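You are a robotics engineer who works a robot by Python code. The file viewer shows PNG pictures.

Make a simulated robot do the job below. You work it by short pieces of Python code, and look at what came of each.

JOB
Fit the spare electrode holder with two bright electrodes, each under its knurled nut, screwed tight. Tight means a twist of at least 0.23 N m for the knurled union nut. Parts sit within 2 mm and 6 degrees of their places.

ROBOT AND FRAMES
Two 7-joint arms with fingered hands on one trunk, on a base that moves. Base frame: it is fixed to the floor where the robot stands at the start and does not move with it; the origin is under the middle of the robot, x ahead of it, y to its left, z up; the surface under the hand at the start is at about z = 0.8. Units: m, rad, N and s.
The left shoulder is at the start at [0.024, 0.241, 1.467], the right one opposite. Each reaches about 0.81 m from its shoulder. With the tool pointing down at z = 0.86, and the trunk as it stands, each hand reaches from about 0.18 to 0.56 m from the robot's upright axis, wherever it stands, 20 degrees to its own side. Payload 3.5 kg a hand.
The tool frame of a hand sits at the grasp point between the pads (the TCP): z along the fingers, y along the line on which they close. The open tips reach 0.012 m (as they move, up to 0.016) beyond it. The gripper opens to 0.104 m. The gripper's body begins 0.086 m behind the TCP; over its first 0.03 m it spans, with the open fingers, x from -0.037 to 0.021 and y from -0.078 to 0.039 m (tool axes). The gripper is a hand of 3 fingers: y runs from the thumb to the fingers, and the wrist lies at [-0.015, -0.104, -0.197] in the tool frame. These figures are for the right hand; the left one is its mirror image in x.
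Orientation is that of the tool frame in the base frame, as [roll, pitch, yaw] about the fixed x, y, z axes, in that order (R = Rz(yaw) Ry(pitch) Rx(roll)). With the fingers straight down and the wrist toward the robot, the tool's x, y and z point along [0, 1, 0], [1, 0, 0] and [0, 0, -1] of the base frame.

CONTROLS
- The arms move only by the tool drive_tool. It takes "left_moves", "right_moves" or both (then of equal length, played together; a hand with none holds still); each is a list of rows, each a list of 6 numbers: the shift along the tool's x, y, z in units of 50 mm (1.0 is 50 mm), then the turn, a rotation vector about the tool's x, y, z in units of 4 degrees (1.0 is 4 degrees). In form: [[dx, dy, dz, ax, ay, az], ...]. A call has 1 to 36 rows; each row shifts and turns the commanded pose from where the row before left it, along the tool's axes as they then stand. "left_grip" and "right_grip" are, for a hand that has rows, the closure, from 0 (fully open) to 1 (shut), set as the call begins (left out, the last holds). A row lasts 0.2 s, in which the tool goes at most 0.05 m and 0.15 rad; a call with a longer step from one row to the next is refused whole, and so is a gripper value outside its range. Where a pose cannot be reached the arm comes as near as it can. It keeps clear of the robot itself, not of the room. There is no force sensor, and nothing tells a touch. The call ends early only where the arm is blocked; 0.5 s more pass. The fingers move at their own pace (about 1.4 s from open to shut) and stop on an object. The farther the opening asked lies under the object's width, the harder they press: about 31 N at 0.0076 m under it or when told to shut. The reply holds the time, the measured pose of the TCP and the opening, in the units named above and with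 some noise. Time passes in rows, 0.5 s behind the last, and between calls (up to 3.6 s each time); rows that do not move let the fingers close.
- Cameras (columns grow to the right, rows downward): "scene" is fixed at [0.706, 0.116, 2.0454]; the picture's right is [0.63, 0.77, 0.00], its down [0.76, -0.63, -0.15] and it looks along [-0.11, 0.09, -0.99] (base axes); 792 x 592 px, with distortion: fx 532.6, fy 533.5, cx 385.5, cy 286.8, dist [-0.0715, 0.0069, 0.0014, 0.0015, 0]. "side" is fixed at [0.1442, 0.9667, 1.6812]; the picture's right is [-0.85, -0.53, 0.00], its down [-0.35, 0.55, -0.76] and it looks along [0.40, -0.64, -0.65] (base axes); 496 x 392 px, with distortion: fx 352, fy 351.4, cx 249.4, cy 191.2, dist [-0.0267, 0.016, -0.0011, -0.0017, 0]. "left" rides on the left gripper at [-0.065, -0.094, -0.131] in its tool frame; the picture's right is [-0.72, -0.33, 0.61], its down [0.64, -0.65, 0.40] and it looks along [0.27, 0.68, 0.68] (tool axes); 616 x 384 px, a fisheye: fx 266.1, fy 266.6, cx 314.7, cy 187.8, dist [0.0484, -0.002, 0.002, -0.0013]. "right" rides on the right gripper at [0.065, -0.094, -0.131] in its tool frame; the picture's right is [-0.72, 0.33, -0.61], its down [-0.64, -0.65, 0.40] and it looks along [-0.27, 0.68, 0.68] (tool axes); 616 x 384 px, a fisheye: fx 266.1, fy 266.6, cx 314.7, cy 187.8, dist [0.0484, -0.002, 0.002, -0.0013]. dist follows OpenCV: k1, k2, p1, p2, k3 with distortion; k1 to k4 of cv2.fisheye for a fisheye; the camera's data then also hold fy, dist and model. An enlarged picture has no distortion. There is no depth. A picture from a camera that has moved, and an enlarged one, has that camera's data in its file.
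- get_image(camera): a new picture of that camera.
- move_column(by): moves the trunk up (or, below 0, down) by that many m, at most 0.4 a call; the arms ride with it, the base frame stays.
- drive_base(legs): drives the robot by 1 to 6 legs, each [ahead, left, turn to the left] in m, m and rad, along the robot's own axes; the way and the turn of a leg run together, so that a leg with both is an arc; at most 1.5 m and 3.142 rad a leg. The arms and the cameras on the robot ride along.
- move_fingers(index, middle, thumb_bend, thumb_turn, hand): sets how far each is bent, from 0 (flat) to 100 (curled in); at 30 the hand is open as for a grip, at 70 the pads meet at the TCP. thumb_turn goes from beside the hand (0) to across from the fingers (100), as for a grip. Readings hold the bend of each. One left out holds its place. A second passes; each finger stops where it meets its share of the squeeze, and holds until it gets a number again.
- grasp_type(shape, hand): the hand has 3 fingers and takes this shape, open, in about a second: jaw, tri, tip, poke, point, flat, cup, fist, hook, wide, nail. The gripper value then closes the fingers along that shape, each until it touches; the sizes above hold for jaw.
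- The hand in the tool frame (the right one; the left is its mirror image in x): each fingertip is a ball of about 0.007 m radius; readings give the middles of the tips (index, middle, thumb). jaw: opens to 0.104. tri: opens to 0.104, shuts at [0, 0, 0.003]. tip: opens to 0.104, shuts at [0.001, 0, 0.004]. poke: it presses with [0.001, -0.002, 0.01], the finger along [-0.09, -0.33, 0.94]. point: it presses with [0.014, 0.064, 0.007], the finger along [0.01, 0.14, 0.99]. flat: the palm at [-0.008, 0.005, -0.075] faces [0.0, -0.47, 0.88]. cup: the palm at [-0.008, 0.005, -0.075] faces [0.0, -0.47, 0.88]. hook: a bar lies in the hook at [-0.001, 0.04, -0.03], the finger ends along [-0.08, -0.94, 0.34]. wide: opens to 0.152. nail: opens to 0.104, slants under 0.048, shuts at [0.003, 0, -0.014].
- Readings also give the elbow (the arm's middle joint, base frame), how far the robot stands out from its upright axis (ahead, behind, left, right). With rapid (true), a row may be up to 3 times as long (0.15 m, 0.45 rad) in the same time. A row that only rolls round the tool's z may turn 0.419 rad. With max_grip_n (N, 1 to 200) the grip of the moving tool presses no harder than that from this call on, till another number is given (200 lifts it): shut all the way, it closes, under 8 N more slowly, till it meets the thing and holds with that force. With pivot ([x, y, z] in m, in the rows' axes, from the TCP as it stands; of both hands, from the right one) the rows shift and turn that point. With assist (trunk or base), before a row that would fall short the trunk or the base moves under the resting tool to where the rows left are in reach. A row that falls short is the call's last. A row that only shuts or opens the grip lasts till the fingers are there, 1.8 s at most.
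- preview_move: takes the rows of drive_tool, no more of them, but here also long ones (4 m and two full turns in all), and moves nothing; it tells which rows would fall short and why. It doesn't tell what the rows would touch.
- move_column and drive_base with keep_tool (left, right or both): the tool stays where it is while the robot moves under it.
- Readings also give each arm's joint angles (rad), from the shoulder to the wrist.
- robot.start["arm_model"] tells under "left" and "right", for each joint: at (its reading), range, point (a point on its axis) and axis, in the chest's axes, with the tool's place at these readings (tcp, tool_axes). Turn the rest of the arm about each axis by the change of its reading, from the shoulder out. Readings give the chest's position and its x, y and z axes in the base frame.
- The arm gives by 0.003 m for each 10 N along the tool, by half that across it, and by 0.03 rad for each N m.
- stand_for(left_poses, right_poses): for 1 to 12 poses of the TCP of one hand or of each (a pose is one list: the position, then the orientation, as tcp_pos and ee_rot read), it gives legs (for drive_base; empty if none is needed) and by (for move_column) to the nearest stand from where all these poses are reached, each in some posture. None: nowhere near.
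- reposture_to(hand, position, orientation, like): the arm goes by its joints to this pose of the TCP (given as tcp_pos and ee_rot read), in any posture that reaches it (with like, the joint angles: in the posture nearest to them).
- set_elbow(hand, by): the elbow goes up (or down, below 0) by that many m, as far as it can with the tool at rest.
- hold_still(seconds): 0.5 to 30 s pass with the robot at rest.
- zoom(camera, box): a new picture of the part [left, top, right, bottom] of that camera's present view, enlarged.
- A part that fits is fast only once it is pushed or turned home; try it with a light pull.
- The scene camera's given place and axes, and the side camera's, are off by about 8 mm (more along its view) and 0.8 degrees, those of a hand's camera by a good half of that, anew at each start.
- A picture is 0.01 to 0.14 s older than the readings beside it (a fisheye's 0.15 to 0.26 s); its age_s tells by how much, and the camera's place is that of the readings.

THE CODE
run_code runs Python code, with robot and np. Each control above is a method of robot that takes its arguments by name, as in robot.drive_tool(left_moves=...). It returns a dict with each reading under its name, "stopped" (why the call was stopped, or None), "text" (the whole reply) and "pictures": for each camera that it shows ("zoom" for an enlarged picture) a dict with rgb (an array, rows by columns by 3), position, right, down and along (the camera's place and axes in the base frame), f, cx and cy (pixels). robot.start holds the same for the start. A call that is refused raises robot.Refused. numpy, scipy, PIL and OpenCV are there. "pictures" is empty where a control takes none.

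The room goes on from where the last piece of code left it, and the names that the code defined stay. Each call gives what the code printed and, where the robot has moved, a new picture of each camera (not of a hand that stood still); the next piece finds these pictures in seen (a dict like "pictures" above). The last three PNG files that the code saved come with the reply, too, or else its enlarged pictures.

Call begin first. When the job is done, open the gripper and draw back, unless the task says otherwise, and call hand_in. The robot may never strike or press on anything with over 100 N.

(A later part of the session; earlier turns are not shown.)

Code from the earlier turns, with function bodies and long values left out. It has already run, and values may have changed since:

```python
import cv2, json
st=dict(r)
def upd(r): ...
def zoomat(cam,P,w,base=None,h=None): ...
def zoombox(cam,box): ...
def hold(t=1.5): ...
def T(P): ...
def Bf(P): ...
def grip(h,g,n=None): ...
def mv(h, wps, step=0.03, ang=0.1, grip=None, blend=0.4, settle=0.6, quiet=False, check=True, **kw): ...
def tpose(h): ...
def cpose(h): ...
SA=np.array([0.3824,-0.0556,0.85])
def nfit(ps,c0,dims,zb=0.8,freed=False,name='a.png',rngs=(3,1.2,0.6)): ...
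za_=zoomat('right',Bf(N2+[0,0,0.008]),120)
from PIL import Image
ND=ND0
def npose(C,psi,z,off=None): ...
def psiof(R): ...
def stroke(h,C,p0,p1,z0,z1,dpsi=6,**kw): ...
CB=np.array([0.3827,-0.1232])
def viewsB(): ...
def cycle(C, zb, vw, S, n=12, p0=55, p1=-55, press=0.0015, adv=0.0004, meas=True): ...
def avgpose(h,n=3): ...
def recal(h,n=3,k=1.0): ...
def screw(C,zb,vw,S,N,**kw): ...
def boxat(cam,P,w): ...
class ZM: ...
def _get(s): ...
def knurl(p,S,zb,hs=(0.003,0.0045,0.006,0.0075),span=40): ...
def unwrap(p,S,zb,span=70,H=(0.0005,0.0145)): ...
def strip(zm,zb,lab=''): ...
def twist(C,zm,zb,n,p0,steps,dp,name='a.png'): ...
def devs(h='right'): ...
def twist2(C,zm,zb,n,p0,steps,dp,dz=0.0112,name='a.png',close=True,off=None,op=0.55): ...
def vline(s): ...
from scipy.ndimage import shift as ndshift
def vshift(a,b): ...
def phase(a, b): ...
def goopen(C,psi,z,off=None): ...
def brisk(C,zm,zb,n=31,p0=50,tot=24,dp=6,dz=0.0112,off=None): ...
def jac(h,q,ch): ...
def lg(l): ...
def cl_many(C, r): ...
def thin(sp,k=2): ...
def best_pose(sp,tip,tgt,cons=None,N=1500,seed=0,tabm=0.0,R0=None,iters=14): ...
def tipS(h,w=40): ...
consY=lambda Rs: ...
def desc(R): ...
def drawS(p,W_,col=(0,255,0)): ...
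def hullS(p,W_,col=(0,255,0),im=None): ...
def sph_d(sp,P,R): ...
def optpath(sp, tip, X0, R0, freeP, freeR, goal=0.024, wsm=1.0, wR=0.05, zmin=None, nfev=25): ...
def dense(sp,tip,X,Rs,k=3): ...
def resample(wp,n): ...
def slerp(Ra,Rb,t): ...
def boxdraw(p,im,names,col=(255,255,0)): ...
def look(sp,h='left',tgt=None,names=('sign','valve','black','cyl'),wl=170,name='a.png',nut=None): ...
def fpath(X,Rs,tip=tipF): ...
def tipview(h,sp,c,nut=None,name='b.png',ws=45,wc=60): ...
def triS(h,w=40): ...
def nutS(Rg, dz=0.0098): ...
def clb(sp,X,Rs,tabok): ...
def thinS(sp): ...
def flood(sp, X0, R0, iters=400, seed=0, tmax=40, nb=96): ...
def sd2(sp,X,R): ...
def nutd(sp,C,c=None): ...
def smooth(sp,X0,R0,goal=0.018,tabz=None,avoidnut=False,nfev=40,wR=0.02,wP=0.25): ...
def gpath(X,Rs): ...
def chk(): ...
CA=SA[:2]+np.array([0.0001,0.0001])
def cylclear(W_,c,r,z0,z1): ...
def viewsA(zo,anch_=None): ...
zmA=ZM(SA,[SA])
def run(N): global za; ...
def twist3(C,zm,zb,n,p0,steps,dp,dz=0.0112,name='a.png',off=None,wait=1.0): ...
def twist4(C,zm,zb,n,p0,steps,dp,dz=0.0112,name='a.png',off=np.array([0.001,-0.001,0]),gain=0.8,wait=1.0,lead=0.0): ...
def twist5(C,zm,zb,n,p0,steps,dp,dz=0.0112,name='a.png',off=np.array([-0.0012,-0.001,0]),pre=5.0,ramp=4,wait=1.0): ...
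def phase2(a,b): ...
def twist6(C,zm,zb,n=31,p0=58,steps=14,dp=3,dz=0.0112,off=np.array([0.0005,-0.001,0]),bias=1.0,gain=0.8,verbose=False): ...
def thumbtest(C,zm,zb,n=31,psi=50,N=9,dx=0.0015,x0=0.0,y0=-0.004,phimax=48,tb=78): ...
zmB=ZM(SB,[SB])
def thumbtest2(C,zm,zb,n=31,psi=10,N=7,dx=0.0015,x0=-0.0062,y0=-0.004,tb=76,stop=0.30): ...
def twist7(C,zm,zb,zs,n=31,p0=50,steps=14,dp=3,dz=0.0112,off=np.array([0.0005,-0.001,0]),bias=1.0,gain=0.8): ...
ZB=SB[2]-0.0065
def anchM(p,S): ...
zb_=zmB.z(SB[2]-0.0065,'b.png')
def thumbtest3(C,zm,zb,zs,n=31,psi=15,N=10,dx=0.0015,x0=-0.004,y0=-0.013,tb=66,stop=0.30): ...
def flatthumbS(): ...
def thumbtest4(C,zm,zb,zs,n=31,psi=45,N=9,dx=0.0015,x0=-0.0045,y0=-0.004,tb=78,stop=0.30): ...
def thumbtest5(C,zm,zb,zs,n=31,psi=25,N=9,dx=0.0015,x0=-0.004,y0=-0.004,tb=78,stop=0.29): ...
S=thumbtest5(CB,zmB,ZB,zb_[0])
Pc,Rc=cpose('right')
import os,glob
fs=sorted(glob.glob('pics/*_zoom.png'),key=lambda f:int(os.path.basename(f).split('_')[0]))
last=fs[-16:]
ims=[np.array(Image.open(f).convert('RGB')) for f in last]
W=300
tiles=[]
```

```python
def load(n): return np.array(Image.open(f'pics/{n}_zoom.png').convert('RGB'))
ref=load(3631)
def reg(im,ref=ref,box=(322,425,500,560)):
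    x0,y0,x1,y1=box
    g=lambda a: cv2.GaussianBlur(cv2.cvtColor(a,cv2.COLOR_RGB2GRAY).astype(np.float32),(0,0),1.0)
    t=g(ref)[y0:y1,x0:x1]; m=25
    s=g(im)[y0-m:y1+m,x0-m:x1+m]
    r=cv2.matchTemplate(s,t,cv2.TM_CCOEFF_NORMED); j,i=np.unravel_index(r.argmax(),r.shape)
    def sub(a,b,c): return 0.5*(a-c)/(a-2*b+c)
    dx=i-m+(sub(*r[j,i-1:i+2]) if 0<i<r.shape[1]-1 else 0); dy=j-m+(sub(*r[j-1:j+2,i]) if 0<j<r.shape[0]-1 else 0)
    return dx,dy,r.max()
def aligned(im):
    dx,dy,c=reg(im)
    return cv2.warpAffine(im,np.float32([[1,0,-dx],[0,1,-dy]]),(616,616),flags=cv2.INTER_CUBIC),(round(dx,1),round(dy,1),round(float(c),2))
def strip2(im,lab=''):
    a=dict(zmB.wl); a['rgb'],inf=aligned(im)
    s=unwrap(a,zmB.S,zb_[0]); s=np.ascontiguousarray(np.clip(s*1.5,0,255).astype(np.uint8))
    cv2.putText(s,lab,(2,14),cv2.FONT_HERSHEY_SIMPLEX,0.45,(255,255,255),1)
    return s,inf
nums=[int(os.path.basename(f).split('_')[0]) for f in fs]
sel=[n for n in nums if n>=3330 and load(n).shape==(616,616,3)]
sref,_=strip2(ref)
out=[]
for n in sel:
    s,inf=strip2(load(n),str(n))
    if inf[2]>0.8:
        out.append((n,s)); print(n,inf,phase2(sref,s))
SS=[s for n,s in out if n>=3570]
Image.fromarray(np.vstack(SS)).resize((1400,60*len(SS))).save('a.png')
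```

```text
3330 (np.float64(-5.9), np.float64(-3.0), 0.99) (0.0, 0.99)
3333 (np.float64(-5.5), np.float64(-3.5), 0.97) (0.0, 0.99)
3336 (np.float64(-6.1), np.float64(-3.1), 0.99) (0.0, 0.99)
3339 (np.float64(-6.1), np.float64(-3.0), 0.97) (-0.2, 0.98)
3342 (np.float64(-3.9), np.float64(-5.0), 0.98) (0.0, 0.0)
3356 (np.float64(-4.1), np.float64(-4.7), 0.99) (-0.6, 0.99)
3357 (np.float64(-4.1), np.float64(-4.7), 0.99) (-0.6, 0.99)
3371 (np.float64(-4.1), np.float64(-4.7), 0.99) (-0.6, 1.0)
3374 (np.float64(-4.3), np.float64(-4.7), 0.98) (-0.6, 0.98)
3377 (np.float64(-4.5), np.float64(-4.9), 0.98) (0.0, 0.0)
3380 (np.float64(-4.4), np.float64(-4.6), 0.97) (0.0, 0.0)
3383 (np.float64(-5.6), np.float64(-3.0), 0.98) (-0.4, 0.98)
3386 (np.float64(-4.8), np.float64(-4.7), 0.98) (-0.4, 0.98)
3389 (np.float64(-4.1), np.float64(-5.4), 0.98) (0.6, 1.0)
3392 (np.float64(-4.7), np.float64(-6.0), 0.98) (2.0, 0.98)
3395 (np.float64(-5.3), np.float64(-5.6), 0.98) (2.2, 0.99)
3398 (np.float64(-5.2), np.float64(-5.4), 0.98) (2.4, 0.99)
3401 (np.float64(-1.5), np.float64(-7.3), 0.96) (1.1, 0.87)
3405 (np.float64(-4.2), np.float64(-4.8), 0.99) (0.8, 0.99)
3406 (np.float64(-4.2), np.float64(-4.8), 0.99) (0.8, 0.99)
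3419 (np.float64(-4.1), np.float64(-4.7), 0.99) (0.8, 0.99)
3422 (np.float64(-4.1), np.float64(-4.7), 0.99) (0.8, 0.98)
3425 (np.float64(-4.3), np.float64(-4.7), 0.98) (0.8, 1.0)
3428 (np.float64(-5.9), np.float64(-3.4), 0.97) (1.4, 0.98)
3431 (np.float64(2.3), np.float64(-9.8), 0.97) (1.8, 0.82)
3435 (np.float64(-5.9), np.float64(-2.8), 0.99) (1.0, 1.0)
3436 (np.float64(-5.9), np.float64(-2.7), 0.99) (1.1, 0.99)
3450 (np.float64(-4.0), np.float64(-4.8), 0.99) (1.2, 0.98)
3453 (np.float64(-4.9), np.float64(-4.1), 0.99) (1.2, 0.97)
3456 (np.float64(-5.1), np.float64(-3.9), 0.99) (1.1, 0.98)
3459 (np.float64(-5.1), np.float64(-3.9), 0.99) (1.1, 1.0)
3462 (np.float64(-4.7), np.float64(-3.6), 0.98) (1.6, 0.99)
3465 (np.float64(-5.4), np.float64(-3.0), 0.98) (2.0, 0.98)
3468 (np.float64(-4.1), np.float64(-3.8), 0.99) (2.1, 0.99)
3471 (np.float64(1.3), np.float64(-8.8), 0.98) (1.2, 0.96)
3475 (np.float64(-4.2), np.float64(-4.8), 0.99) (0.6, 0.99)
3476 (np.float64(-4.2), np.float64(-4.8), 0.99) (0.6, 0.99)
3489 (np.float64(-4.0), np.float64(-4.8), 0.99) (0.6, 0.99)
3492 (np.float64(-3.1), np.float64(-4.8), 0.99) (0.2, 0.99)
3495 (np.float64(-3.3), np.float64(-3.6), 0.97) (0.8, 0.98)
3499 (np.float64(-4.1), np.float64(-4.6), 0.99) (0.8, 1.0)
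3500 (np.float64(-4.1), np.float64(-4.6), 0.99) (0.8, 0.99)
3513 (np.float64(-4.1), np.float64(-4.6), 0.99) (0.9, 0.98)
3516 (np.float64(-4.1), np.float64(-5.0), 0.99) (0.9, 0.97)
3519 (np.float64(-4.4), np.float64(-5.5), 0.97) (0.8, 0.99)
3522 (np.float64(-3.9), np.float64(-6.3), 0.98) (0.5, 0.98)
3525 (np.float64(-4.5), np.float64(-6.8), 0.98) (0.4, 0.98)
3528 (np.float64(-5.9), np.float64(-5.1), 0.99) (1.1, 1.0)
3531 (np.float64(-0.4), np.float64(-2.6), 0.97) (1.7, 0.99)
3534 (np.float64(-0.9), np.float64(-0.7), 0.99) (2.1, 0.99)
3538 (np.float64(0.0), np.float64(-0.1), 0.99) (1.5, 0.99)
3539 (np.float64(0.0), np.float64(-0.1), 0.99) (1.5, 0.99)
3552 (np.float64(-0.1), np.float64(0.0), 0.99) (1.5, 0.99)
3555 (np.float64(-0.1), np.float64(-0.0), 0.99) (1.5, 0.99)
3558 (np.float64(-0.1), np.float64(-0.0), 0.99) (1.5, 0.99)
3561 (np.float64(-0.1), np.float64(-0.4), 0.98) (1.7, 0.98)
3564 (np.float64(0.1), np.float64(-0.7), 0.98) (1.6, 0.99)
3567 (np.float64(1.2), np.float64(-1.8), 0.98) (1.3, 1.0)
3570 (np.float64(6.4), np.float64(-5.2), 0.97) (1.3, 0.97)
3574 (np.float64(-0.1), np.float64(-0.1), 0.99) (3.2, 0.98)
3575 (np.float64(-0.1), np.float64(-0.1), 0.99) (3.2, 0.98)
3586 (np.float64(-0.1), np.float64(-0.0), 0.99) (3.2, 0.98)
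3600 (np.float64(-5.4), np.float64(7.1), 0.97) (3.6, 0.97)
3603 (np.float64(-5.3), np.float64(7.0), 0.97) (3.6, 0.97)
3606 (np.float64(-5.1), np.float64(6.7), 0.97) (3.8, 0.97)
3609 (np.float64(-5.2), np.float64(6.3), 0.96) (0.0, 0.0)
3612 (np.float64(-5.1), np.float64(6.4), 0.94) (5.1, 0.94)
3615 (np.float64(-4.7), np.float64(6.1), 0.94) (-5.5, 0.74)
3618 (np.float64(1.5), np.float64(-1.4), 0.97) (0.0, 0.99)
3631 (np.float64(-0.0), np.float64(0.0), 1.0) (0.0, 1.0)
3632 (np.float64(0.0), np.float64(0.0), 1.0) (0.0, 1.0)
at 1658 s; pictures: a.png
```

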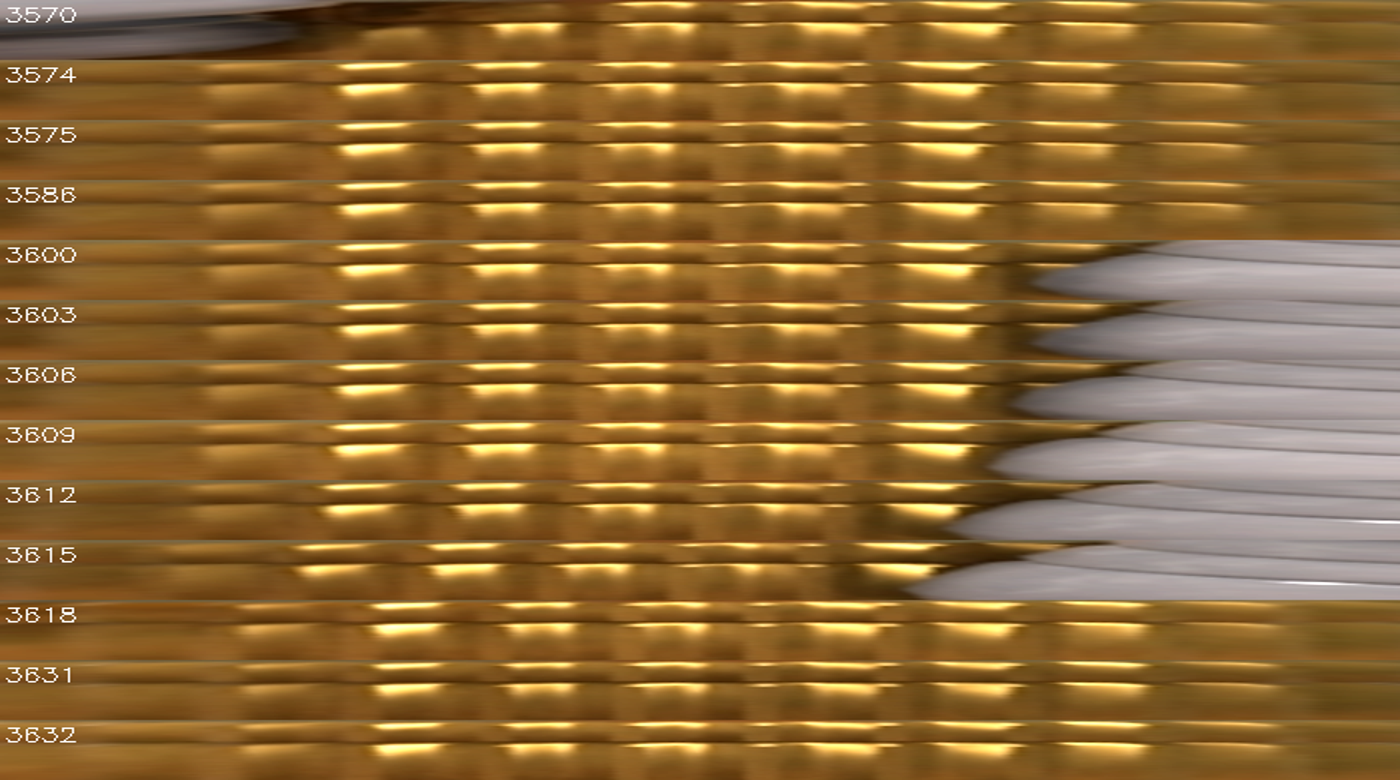

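```python
def mkstrip(zm,zs,box):
    r0=zoombox('left',zm.bl)['rgb']
    def f(lab=''):
        im=zoombox('left',zm.bl)['rgb']; dx,dy,c=reg(im,r0,box)
        a=dict(zm.wl); a['rgb']=cv2.warpAffine(im,np.float32([[1,0,-dx],[0,1,-dy]]),im.shape[1::-1],flags=cv2.INTER_CUBIC)
        s=np.ascontiguousarray(np.clip(unwrap(a,zm.S,zs)*1.5,0,255).astype(np.uint8))
        cv2.putText(s,lab+' c%.2f'%c,(2,14),cv2.FONT_HERSHEY_SIMPLEX,0.45,(255,255,255),1); return s
    return f
def phase3(a,b,lo=140,hi=440):
    from scipy.ndimage import gaussian_filter1d as gf
    def pr(s):
        g=np.log(s[14:34,:].astype(float).sum(2).mean(0)+10); return gf(g,1.5)-gf(g,25)
    pa,pb=pr(a),pr(b); ds=np.arange(-20,45.1,0.5)
    cs=[np.corrcoef(ndshift(pa,-d,order=1,mode='nearest')[lo:hi],pb[lo:hi])[0,1] for d in ds]
    return round(float(ds[np.argmax(cs)]*0.2),1),round(float(max(cs)),2)
def thumbtest6(C,sf,zb,n=31,psi=25,N=12,dx=0.001,x0=-0.004,y0=-0.004,tb=78,phimax=35,stop=0.31,cfix=np.zeros(2)):
    z=zb+0.0112; off=np.array([x0,y0,0]); o0=np.array([0,-0.001,0])
    goopen(C,psi,z,o0); goopen(C,psi,z,o0); s0=sf('before')
    p=zoomat('right',Bf(np.r_[C[:2],zb+0.007]),110); cc,_=nfit([p],np.r_[C[:2],zb],ND,zb=zb,name=None); print('camera nut offset mm',np.round((cc[:2]-C[:2])*1000,1))
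    grip('right',0.55,n); upd(robot.move_fingers(index=42,middle=42,hand='right'))
    mv('right',[npose(C,psi,z,off)],blend=0,quiet=True,step=0.005); recal('right',1,0.7); mv('right',[npose(C,psi,z,off)],blend=0,quiet=True); d0=devs()
    upd(robot.move_fingers(thumb_bend=tb,hand='right')); hold(1.0)
    Pn,Rn=npose(C,psi,z,off); S_=[s0]; taus=[]; phis=[]; slip=False; cum=0
    for k in range(N+1):
        if k: mv('right',[(Pn+Rn@np.r_[dx*k,0,0],Rn)],blend=0,quiet=True,settle=0)
        d=devs()-d0*0.5; P,R=tpose('right'); c=R.T@(np.r_[C[:2],P[2]]-P); t=np.array(st['right_fingertips'][2]); v=t[:2]-c[:2]
        phi=np.arctan2(v[0],-v[1]); F=-d[:2]/0.33; taus.append(0.0145*(np.sin(phi)*F[1]+np.cos(phi)*F[0])); phis.append(np.degrees(phi))
        S_.append(sf(str(k))); ph,cc_=phase3(S_[-2],S_[-1]); cum+=ph
        print(k,'dev',np.round(d[:3],1),'thumb',np.round(t[:2]*1000,1),st['right_bend'][2],'phi',round(phis[-1]),'F',np.round(F,1),'tau',round(taus[-1],3),'nut',round(cum,1),cc_)
        if phis[-1]>55: slip=True; break
        if phis[-1]>phimax+3 or (k and np.mean(phis[-2:])>phimax): break
        if k and np.mean(taus[-2:])>stop: break
    if slip: print('slipped; holding')
    else:
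        upd(robot.move_fingers(thumb_bend=48,hand='right')); hold(0.5); print('released',np.round(devs(),1),st['right_fingertips'][2])
        if st['right_fingertips'][2][1]<-0.03:
            mv('right',[npose(C,psi,z,o0)],blend=0,quiet=True,step=0.005); grip('right',0.55); goopen(C,psi,z,o0)
    S_.append(sf('after')); print('phase',phase3(s0,S_[-1]))
    Image.fromarray(np.vstack(S_)).resize((1400,60*len(S_))).save('a.png')
    return S_
sfB=mkstrip(zmB,zb_[0],(322,425,500,560))
o0=np.array([0,-0.001,0])
mv('right',[npose(CB,25,0.925,o0)],blend=0,quiet=True); recal('right',1,0.8)
mv('right',[npose(CB,25,0.925,o0)],blend=0,quiet=True); print(st['right_fingertips'])
mv('right',[npose(CB,25,0.87,o0)],blend=0,quiet=True,step=0.015); print(np.round(devs(),1))
S=thumbtest6(CB,sfB,ZB)
```

```text
[[0.0087, 0.03, 0.0035], [-0.0096, 0.0312, 0.0044], [0.0004, -0.031, 0.0033]]
[ 0.9 -2.3  1.1 -0.1 -0.1 -0.1]
camera nut offset mm [-0.6 -1. ]
0 dev [  3.9 -10.3   3.7] thumb [ 1.7 -7.1] 76.0 phi 34 F [-12.   31.1] tau 0.109 nut 0.5 0.99
1 dev [  3.1 -10.3   3.5] thumb [ 1.7 -7.1] 76.0 phi 34 F [-9.3 31.3] tau 0.144 nut 0.5 1.0
2 dev [  2.8 -11.3   3. ] thumb [ 1.3 -6.5] 76.0 phi 34 F [-8.4 34.4] tau 0.181 nut 0.5 1.0
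3 dev [  2.6 -12.    3.3] thumb [ 0.5 -7.1] 76.0 phi 32 F [-8.  36.3] tau 0.184 nut 0.5 1.0
4 dev [  2.6 -10.    3.9] thumb [ 0.2 -6.3] 76.0 phi 40 F [-8.  30.3] tau 0.192 nut 0.6 1.0
released [-0.2 -0.8  1.   0.  -0.1 -0.2] [-0.0014, -0.0363, 0.0038]
phase (0.3, 1.0)
at 1680 s; pictures: scene, right, side, a.png
```

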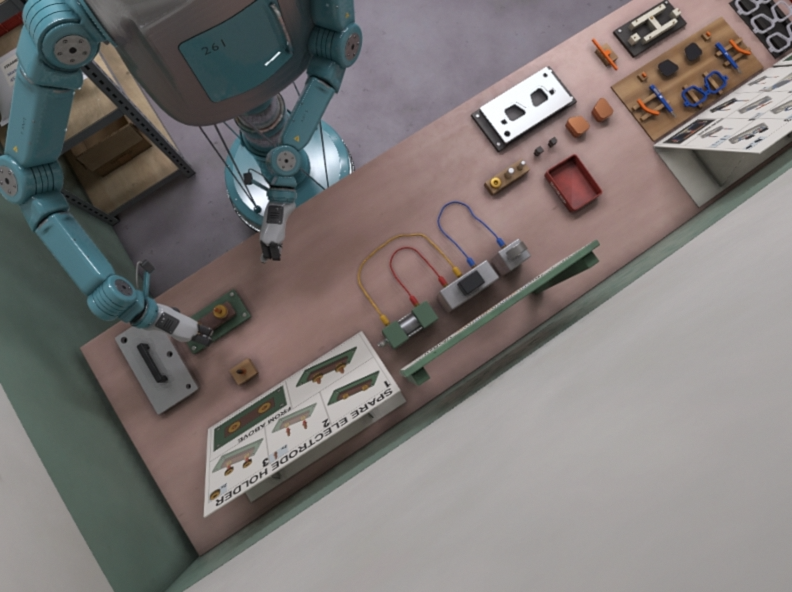

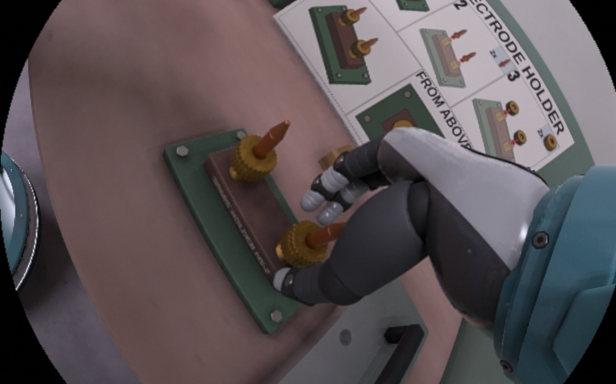

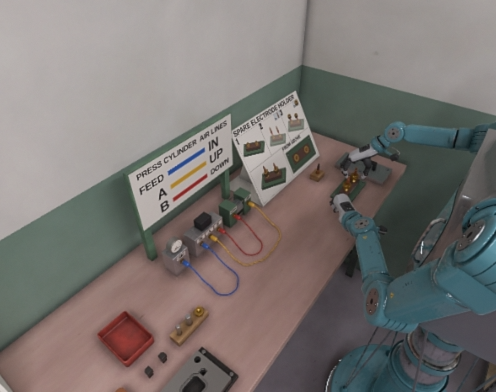

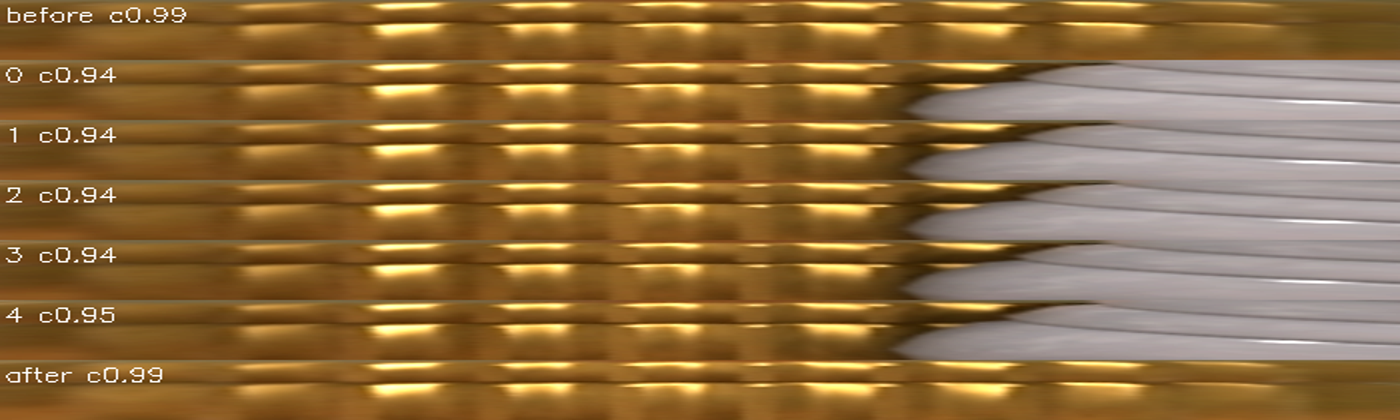

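```python
def thumbtest7(C,sf,zb,n=31,psi=25,N=14,dx=0.001,x0=-0.003,y0=-0.004,tb=78,amax=36,stop=0.31,lo=140,hi=440):
    z=zb+0.0112; off=np.array([x0,y0,0]); o0=np.array([0,-0.001,0])
    goopen(C,psi,z,o0); goopen(C,psi,z,o0); s0=sf('before')
    grip('right',0.55,n); upd(robot.move_fingers(index=42,middle=42,hand='right'))
    mv('right',[npose(C,psi,z,off)],blend=0,quiet=True,step=0.005); recal('right',2,0.7); mv('right',[npose(C,psi,z,off)],blend=0,quiet=True); d0=devs()
    upd(robot.move_fingers(thumb_bend=tb,hand='right')); hold(1.0)
    Pn,Rn=npose(C,psi,z,off); S_=[s0]; taus=[]; al=[]; slip=False; cum=0
    for k in range(N+1):
        if k: mv('right',[(Pn+Rn@np.r_[dx*k,0,0],Rn)],blend=0,quiet=True,settle=0)
        d=devs()-d0*0.5; P,R=tpose('right'); c=R.T@(np.r_[C[:2],P[2]]-P); t=np.array(st['right_fingertips'][2]); v=t[:2]-c[:2]
        phi=np.arctan2(v[0],-v[1]); F=-d[:2]/0.33; taus.append(0.0145*(np.sin(phi)*F[1]+np.cos(phi)*F[0])); al.append(np.degrees(phi+np.arctan2(F[0],F[1])))
        S_.append(sf(str(k))); ph,cc_=phase3(S_[-2],S_[-1],lo,hi); cum+=ph
        print(k,'dev',np.round(d[:3],1),'thumb',np.round(t[:2]*1000,1),st['right_bend'][2],'phi',round(np.degrees(phi)),'alpha',round(al[-1]),'F',np.round(F,1),'tau',round(taus[-1],3),'nut',round(cum,1),cc_)
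        if np.degrees(phi)>65: slip=True; break
        if al[-1]>amax+4 or (k and np.mean(al[-2:])>amax) or np.degrees(phi)>52: break
        if k and np.mean(taus[-2:])>stop: break
    if slip: print('slipped; holding')
    else:
        upd(robot.move_fingers(thumb_bend=48,hand='right')); hold(0.5); print('released',np.round(devs(),1),st['right_fingertips'][2])
        if st['right_fingertips'][2][1]<-0.03:
            mv('right',[npose(C,psi,z,o0)],blend=0,quiet=True,step=0.005); grip('right',0.55); goopen(C,psi,z,o0)
    S_.append(sf('after')); print('phase',phase3(s0,S_[-1],lo,hi))
    Image.fromarray(np.vstack(S_)).resize((1400,60*len(S_))).save('a.png')
    return S_
S=thumbtest7(CB,sfB,ZB)
```

```text
0 dev [  5.3 -11.6   3. ] thumb [ 0.  -6.7] 76.0 phi 31 alpha 6 F [-16.1  35.3] tau 0.058 nut 0.2 0.98
1 dev [  5.  -12.4   4.2] thumb [-0.5 -4.6] 76.0 phi 34 alpha 12 F [-15.3  37.7] tau 0.119 nut 0.4 0.99
2 dev [  4.5 -12.3   4.6] thumb [-0.5 -4.6] 75.0 phi 36 alpha 15 F [-13.7  37.2] tau 0.152 nut 0.4 1.0
3 dev [  4.8 -13.2   5.2] thumb [-0.5 -4.6] 75.0 phi 37 alpha 17 F [-14.6  39.9] tau 0.183 nut 0.5 1.0
4 dev [  3.5 -13.3   5.4] thumb [-0.5 -4.6] 75.0 phi 36 alpha 21 F [-10.7  40.2] tau 0.22 nut 0.6 1.0
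5 dev [  2.7 -13.2   5.7] thumb [ 0.5 -5.2] 75.0 phi 38 alpha 27 F [-8.2 40. ] tau 0.266 nut 0.9 0.99
6 dev [  3.4 -13.2   5.1] thumb [-1.1 -4.3] 75.0 phi 40 alpha 26 F [-10.4  40.1] tau 0.262 nut 1.5 0.99
7 dev [  4.5 -12.7   6. ] thumb [-0.3 -1.9] 76.0 phi 54 alpha 35 F [-13.5  38.4] tau 0.336 nut 7.3 0.91
released [-0.3  0.1 -0.1 -0.   0.3 -0. ] [-0.0015, -0.0369, 0.0029]
phase (6.8, 0.9)
at 1699 s; pictures: scene, side, a.png
```

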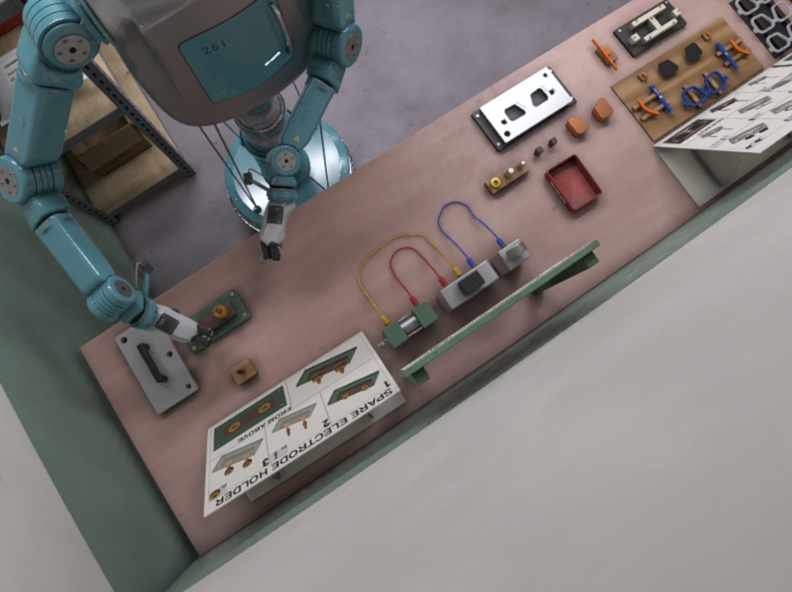

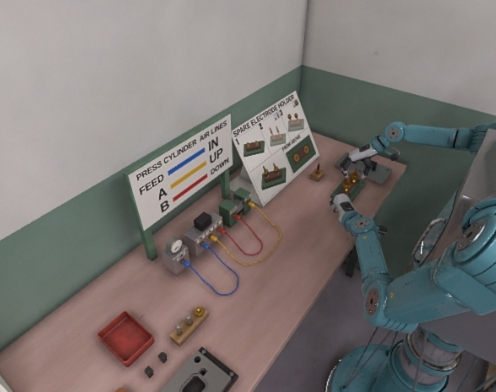

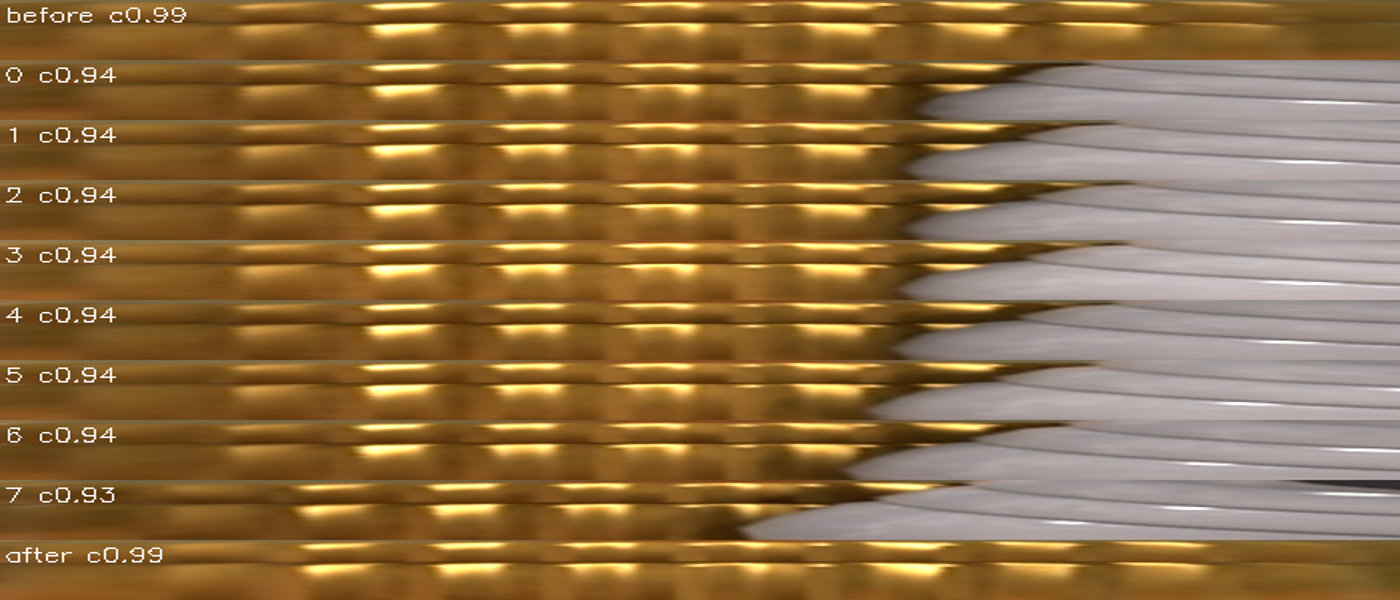

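```python
mv('right',[npose(CB,25,0.925,o0)],blend=0,quiet=True,step=0.015)
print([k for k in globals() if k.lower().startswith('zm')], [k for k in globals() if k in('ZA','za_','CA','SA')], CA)
zA=globals().get('zmA',None) or globals().get('zm')
print(zA.S, zA.bl, T(zA.wl['position']), T(zmB.wl['position']))
import inspect
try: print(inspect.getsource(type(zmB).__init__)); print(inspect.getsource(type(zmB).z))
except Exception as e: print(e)
im=zoombox('left',zA.bl)['rgb']; Image.fromarray(im).save('a.png')
```

```text
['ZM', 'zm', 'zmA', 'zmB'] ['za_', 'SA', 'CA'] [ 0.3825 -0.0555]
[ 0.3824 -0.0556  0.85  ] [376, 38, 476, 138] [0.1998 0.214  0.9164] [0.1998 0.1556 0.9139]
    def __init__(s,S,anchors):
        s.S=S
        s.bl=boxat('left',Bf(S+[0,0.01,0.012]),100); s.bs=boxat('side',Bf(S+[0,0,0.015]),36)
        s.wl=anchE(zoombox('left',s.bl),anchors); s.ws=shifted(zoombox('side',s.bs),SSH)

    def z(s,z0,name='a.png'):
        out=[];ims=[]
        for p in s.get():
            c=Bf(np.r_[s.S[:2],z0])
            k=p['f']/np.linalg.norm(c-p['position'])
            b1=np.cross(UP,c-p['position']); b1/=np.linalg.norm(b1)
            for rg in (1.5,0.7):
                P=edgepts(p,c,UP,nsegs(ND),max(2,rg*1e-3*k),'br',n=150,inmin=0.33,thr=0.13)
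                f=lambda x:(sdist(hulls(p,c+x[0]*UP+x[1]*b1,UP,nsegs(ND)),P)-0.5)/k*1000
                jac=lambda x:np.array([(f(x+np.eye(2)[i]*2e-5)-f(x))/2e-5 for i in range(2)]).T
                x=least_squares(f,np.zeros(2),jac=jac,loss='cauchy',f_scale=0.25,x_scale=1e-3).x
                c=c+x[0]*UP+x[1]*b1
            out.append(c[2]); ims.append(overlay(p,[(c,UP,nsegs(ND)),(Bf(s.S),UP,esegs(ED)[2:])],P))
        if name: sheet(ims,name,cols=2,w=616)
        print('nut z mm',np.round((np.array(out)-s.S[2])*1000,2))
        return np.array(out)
at 1701 s; pictures: scene, right, side, a.png
```

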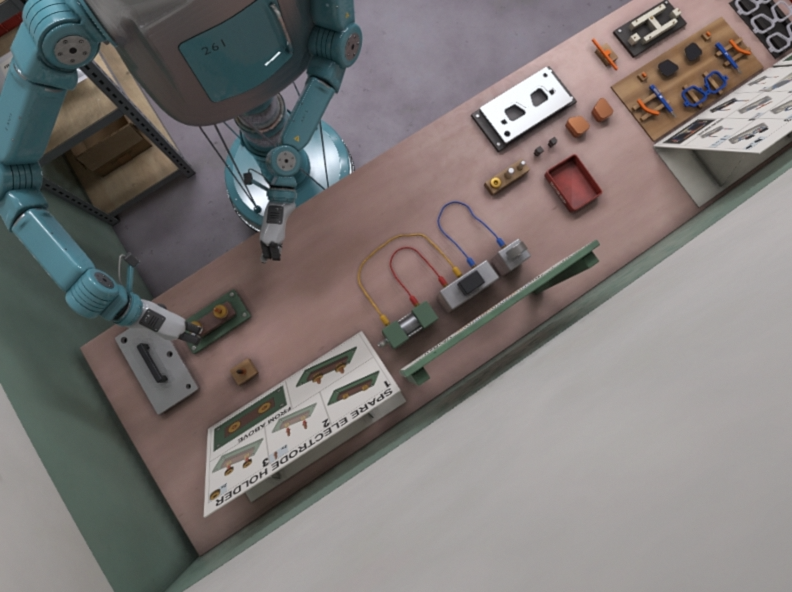

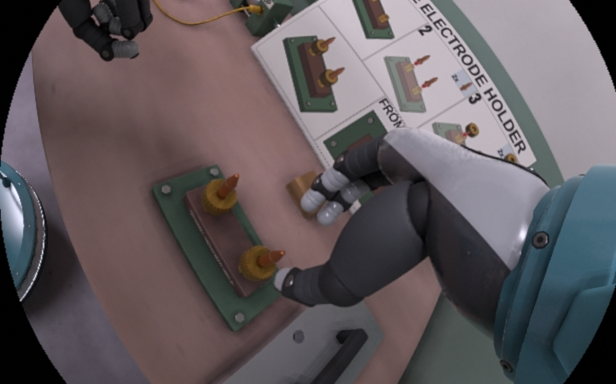

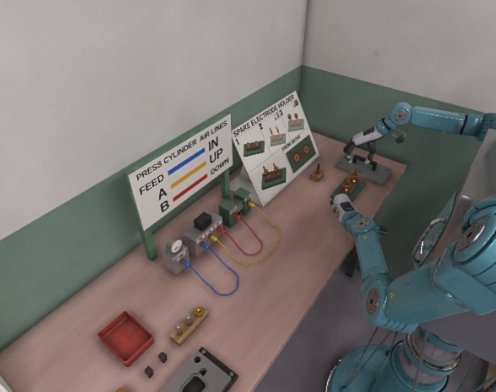

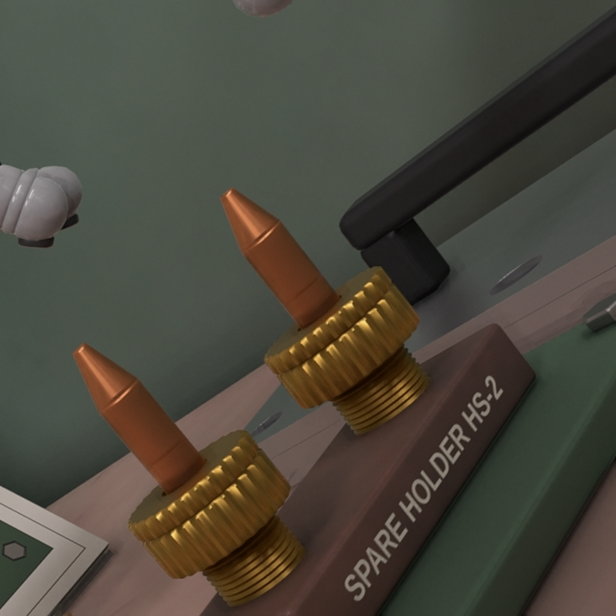

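```python
import types
zA2=types.SimpleNamespace(S=SA,wl=zmB.wl,bl=zmB.bl)
print(za_)
ZA=0.8436
sfA=mkstrip(zA2,ZA,(285,490,440,590))
s=sfA('test')
mv('right',[npose(CA,15,0.925,o0)],blend=0,quiet=True); recal('right',2,0.8)
mv('right',[npose(CA,15,0.925,o0)],blend=0,quiet=True); print(st['right_fingertips'],np.round(devs(),1))
mv('right',[npose(CA,15,0.87,o0)],blend=0,quiet=True,step=0.015); print(np.round(devs(),1), T(st['right_elbow']))
goopen(CA,15,ZA+0.0112,o0); print(np.round(devs(),1))
s2=sfA('around')
Image.fromarray(np.vstack([s,s2])).resize((1400,160)).save('a.png')
Image.fromarray(zoombox('left',zmB.bl)['rgb']).save('b.png')
```

```text
{'position': array([ 0.5194, -0.2765,  0.9474]), 'right': array([ 0.0501, -0.7897,  0.6115]), 'down': array([-0.8338, -0.3701, -0.4095]), 'along': array([ 0.5497, -0.4893, -0.6771]), 'f': 1273.0, 'cx': 369.9, 'cy': 32.8, 'age_s': 0.17, 'rgb': array([[[112,  88,  88],
        [113,  89,  90],
        [113,  89,  89],
        ...,
        [ 47,  43,  46],
        [ 46,  43,  45],
        [ 46,  43,  45]],

       [[114,  89,  89],
        [113,  88,  88],
        [113,  89,  89],
        ...,
        [ 48,  45,  48],
        [ 47,  45,  47],
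        [ 45,  44,  45]],

       [[115,  91,  90],
        [113,  89,  89],
        [115,  90,  90],
        ...,
        [ 49,  46,  49],
        [ 47,  45,  48],
        [ 47,  46,  48]],

       ...,

       [[112,  89,  89],
        [113,  89,  88],
        [113,  89,  88],
        ...,
        [105,  85,  84],
        [106,  85,  84],
        [105,  85,  84]],

       [[111,  88,  87],
        [111,  87,  87],
        [112,  88,  88],
        ...,
        [105,  84,  83],
        [104,  84,  83],
        [105,  84,  84]],

       [[111,  88,  87],
        [111,  86,  87],
        [112,  87,  87],
        ...,
        [104,  84,  83],
        [105,  85,  84],
        [103,  83,  82]]], shape=(616, 616, 3), dtype=uint8), 'cam': 'right', 'tcp': (array([ 0.5864, -0.3712,  0.8122]), array([[ 0.3493,  0.937 ,  0.0002],
       [ 0.937 , -0.3493, -0.0011],
       [-0.001 ,  0.0006, -1.    ]])), 'cor': True}
[[0.0085, 0.0293, 0.0039], [-0.0097, 0.0299, 0.0042], [0.0004, -0.031, 0.0031]] [-1.   0.4 -0.4 -0.2 -0.1 -0. ]
[ 2.5 -0.3 -0.7 -0.2 -0.1 -0. ] [ 0.0134 -0.1679  1.0992]
[-1.5 -1.   0.   0.3  0.2 -0. ]
at 1708 s; pictures: scene, right, side, a.png, b.png
```

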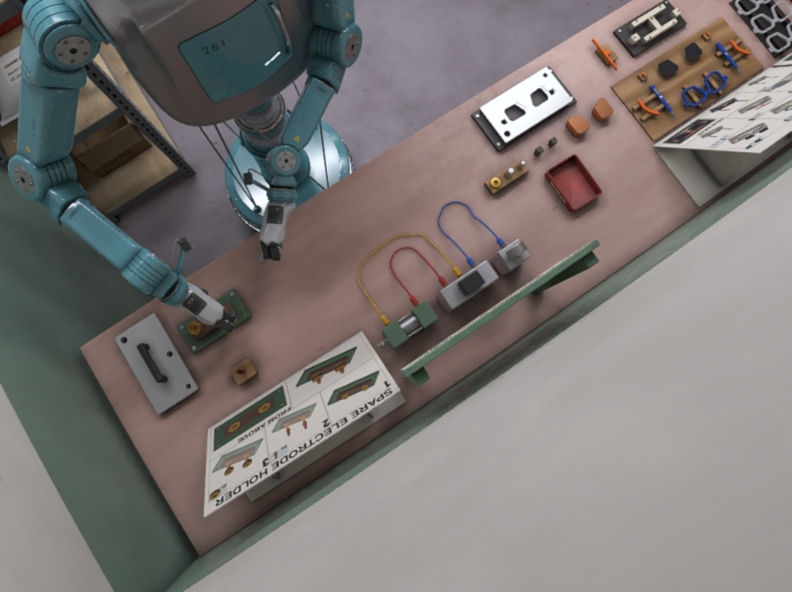

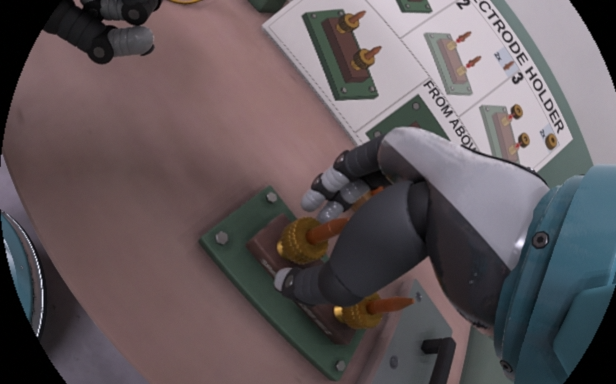

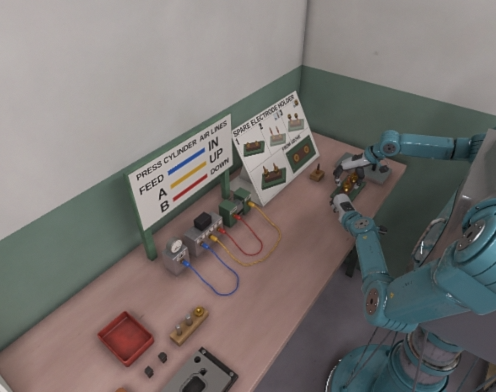

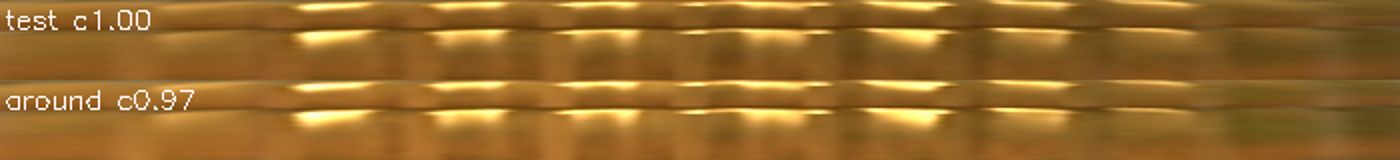

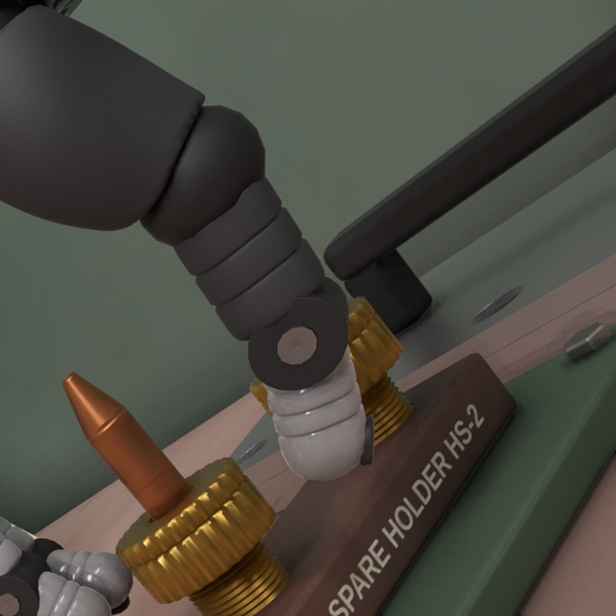

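```python
S=thumbtest7(CA,sfA,ZA,psi=15,x0=-0.003,lo=120,hi=400)
```

```text
0 dev [  5.1 -10.2   2.5] thumb [ 0.4 -7.7] 76.0 phi 31 alpha 5 F [-15.5  31. ] tau 0.041 nut -1.0 0.74
1 dev [  5.3 -11.2   2. ] thumb [-0.7 -6.6] 77.0 phi 32 alpha 6 F [-16.1  34. ] tau 0.062 nut -0.9 1.0
2 dev [  5.1 -13.    4. ] thumb [-0.8 -6.5] 76.0 phi 31 alpha 9 F [-15.5  39.4] tau 0.1 nut -0.4 0.96
3 dev [  4.2 -12.9   4.1] thumb [-0.8 -6.5] 76.0 phi 31 alpha 13 F [-12.8  39.1] tau 0.136 nut 0.0 0.85
4 dev [  4.3 -12.3   3. ] thumb [ 1.  -5.5] 76.0 phi 42 alpha 22 F [-13.1  37.3] tau 0.218 nut 0.5 0.62
5 dev [  3.1 -12.4   3.2] thumb [ 0.7 -3.7] 76.0 phi 44 alpha 30 F [-9.5 37.7] tau 0.283 nut 0.8 0.82
6 dev [ 0.2  2.2 -1.8] thumb [7.6 7.7] 79.0 phi 130 alpha -44 F [-0.7 -6.6] tau -0.067 nut 1.5 0.53
slipped; holding
phase (0.3, 0.99)
at 1722 s; pictures: scene, right, side, a.png
```

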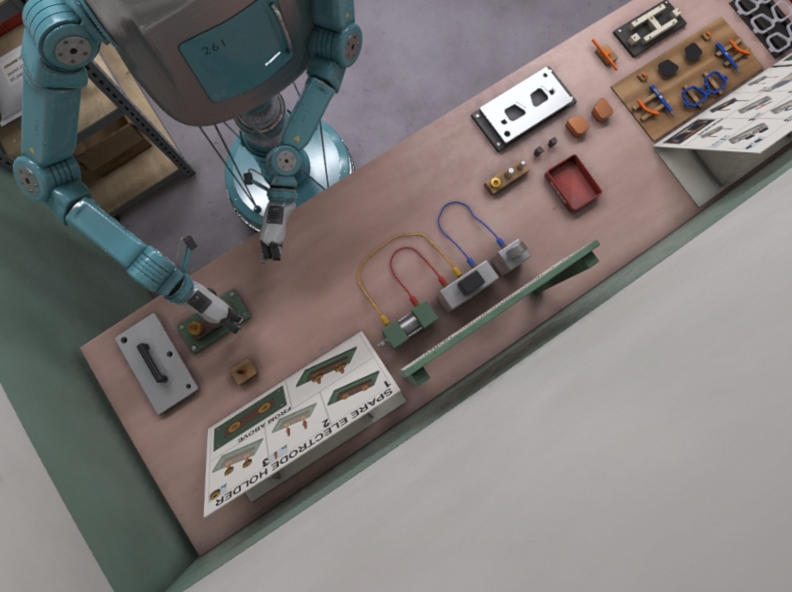

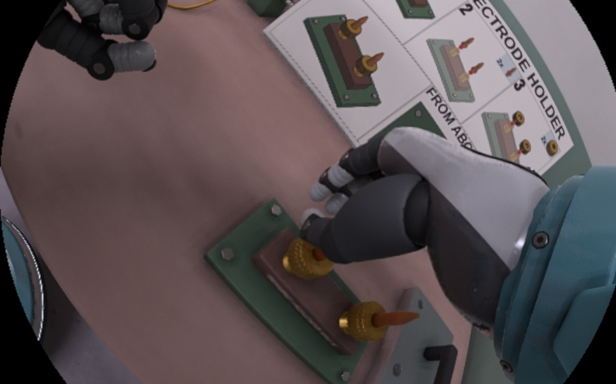

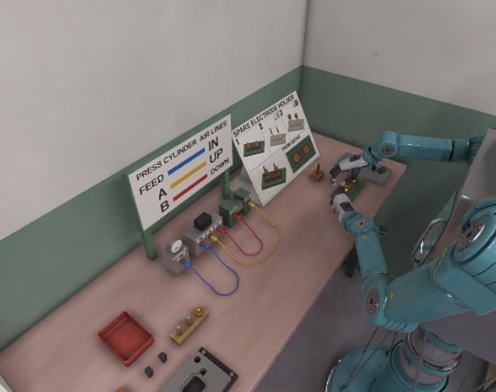

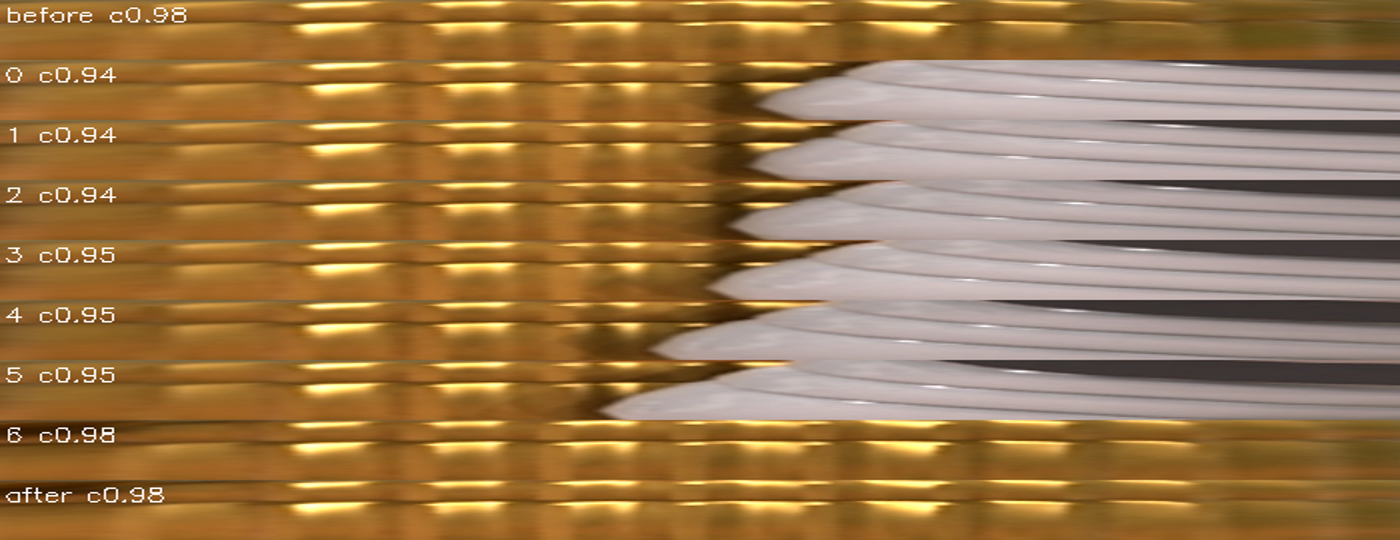

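```python
Pc,Rc=cpose('right')
mv('right',[(Pc+Rc@np.r_[0.008,0,0],Rc)],blend=0,quiet=True,step=0.004); print(np.round(devs(),1),st['right_fingertips'][2])
Pc,Rc=cpose('right')
mv('right',[(Pc+np.r_[0,0,0.02],Rc)],blend=0,quiet=True,step=0.007); print(np.round(devs(),1))
mv('right',[(Pc+np.r_[0,0,0.09],Rc)],blend=0,quiet=True,step=0.012); print(np.round(devs(),1))
grip('right',0.55); hold(1.0)
print(phase3(S[0],sfA('clear'),120,400))
zmB.z(ZB,'a.png')
Image.fromarray(zoombox('left',zmA.bl)['rgb']).save('b.png')
```

```text
[-0.3 -0.5 -0.1  0.1  0.   0.2] [0.0054, 0.0068, -0.0031]
[-0.3  0.6  0.7  0.1  0.   0.2]
[1.2 1.6 0.2 0.1 0.  0.2]
(-0.1, 1.0)
nut z mm [-7.41 -6.57]
at 1729 s; pictures: scene, right, side, a.png, b.png
```

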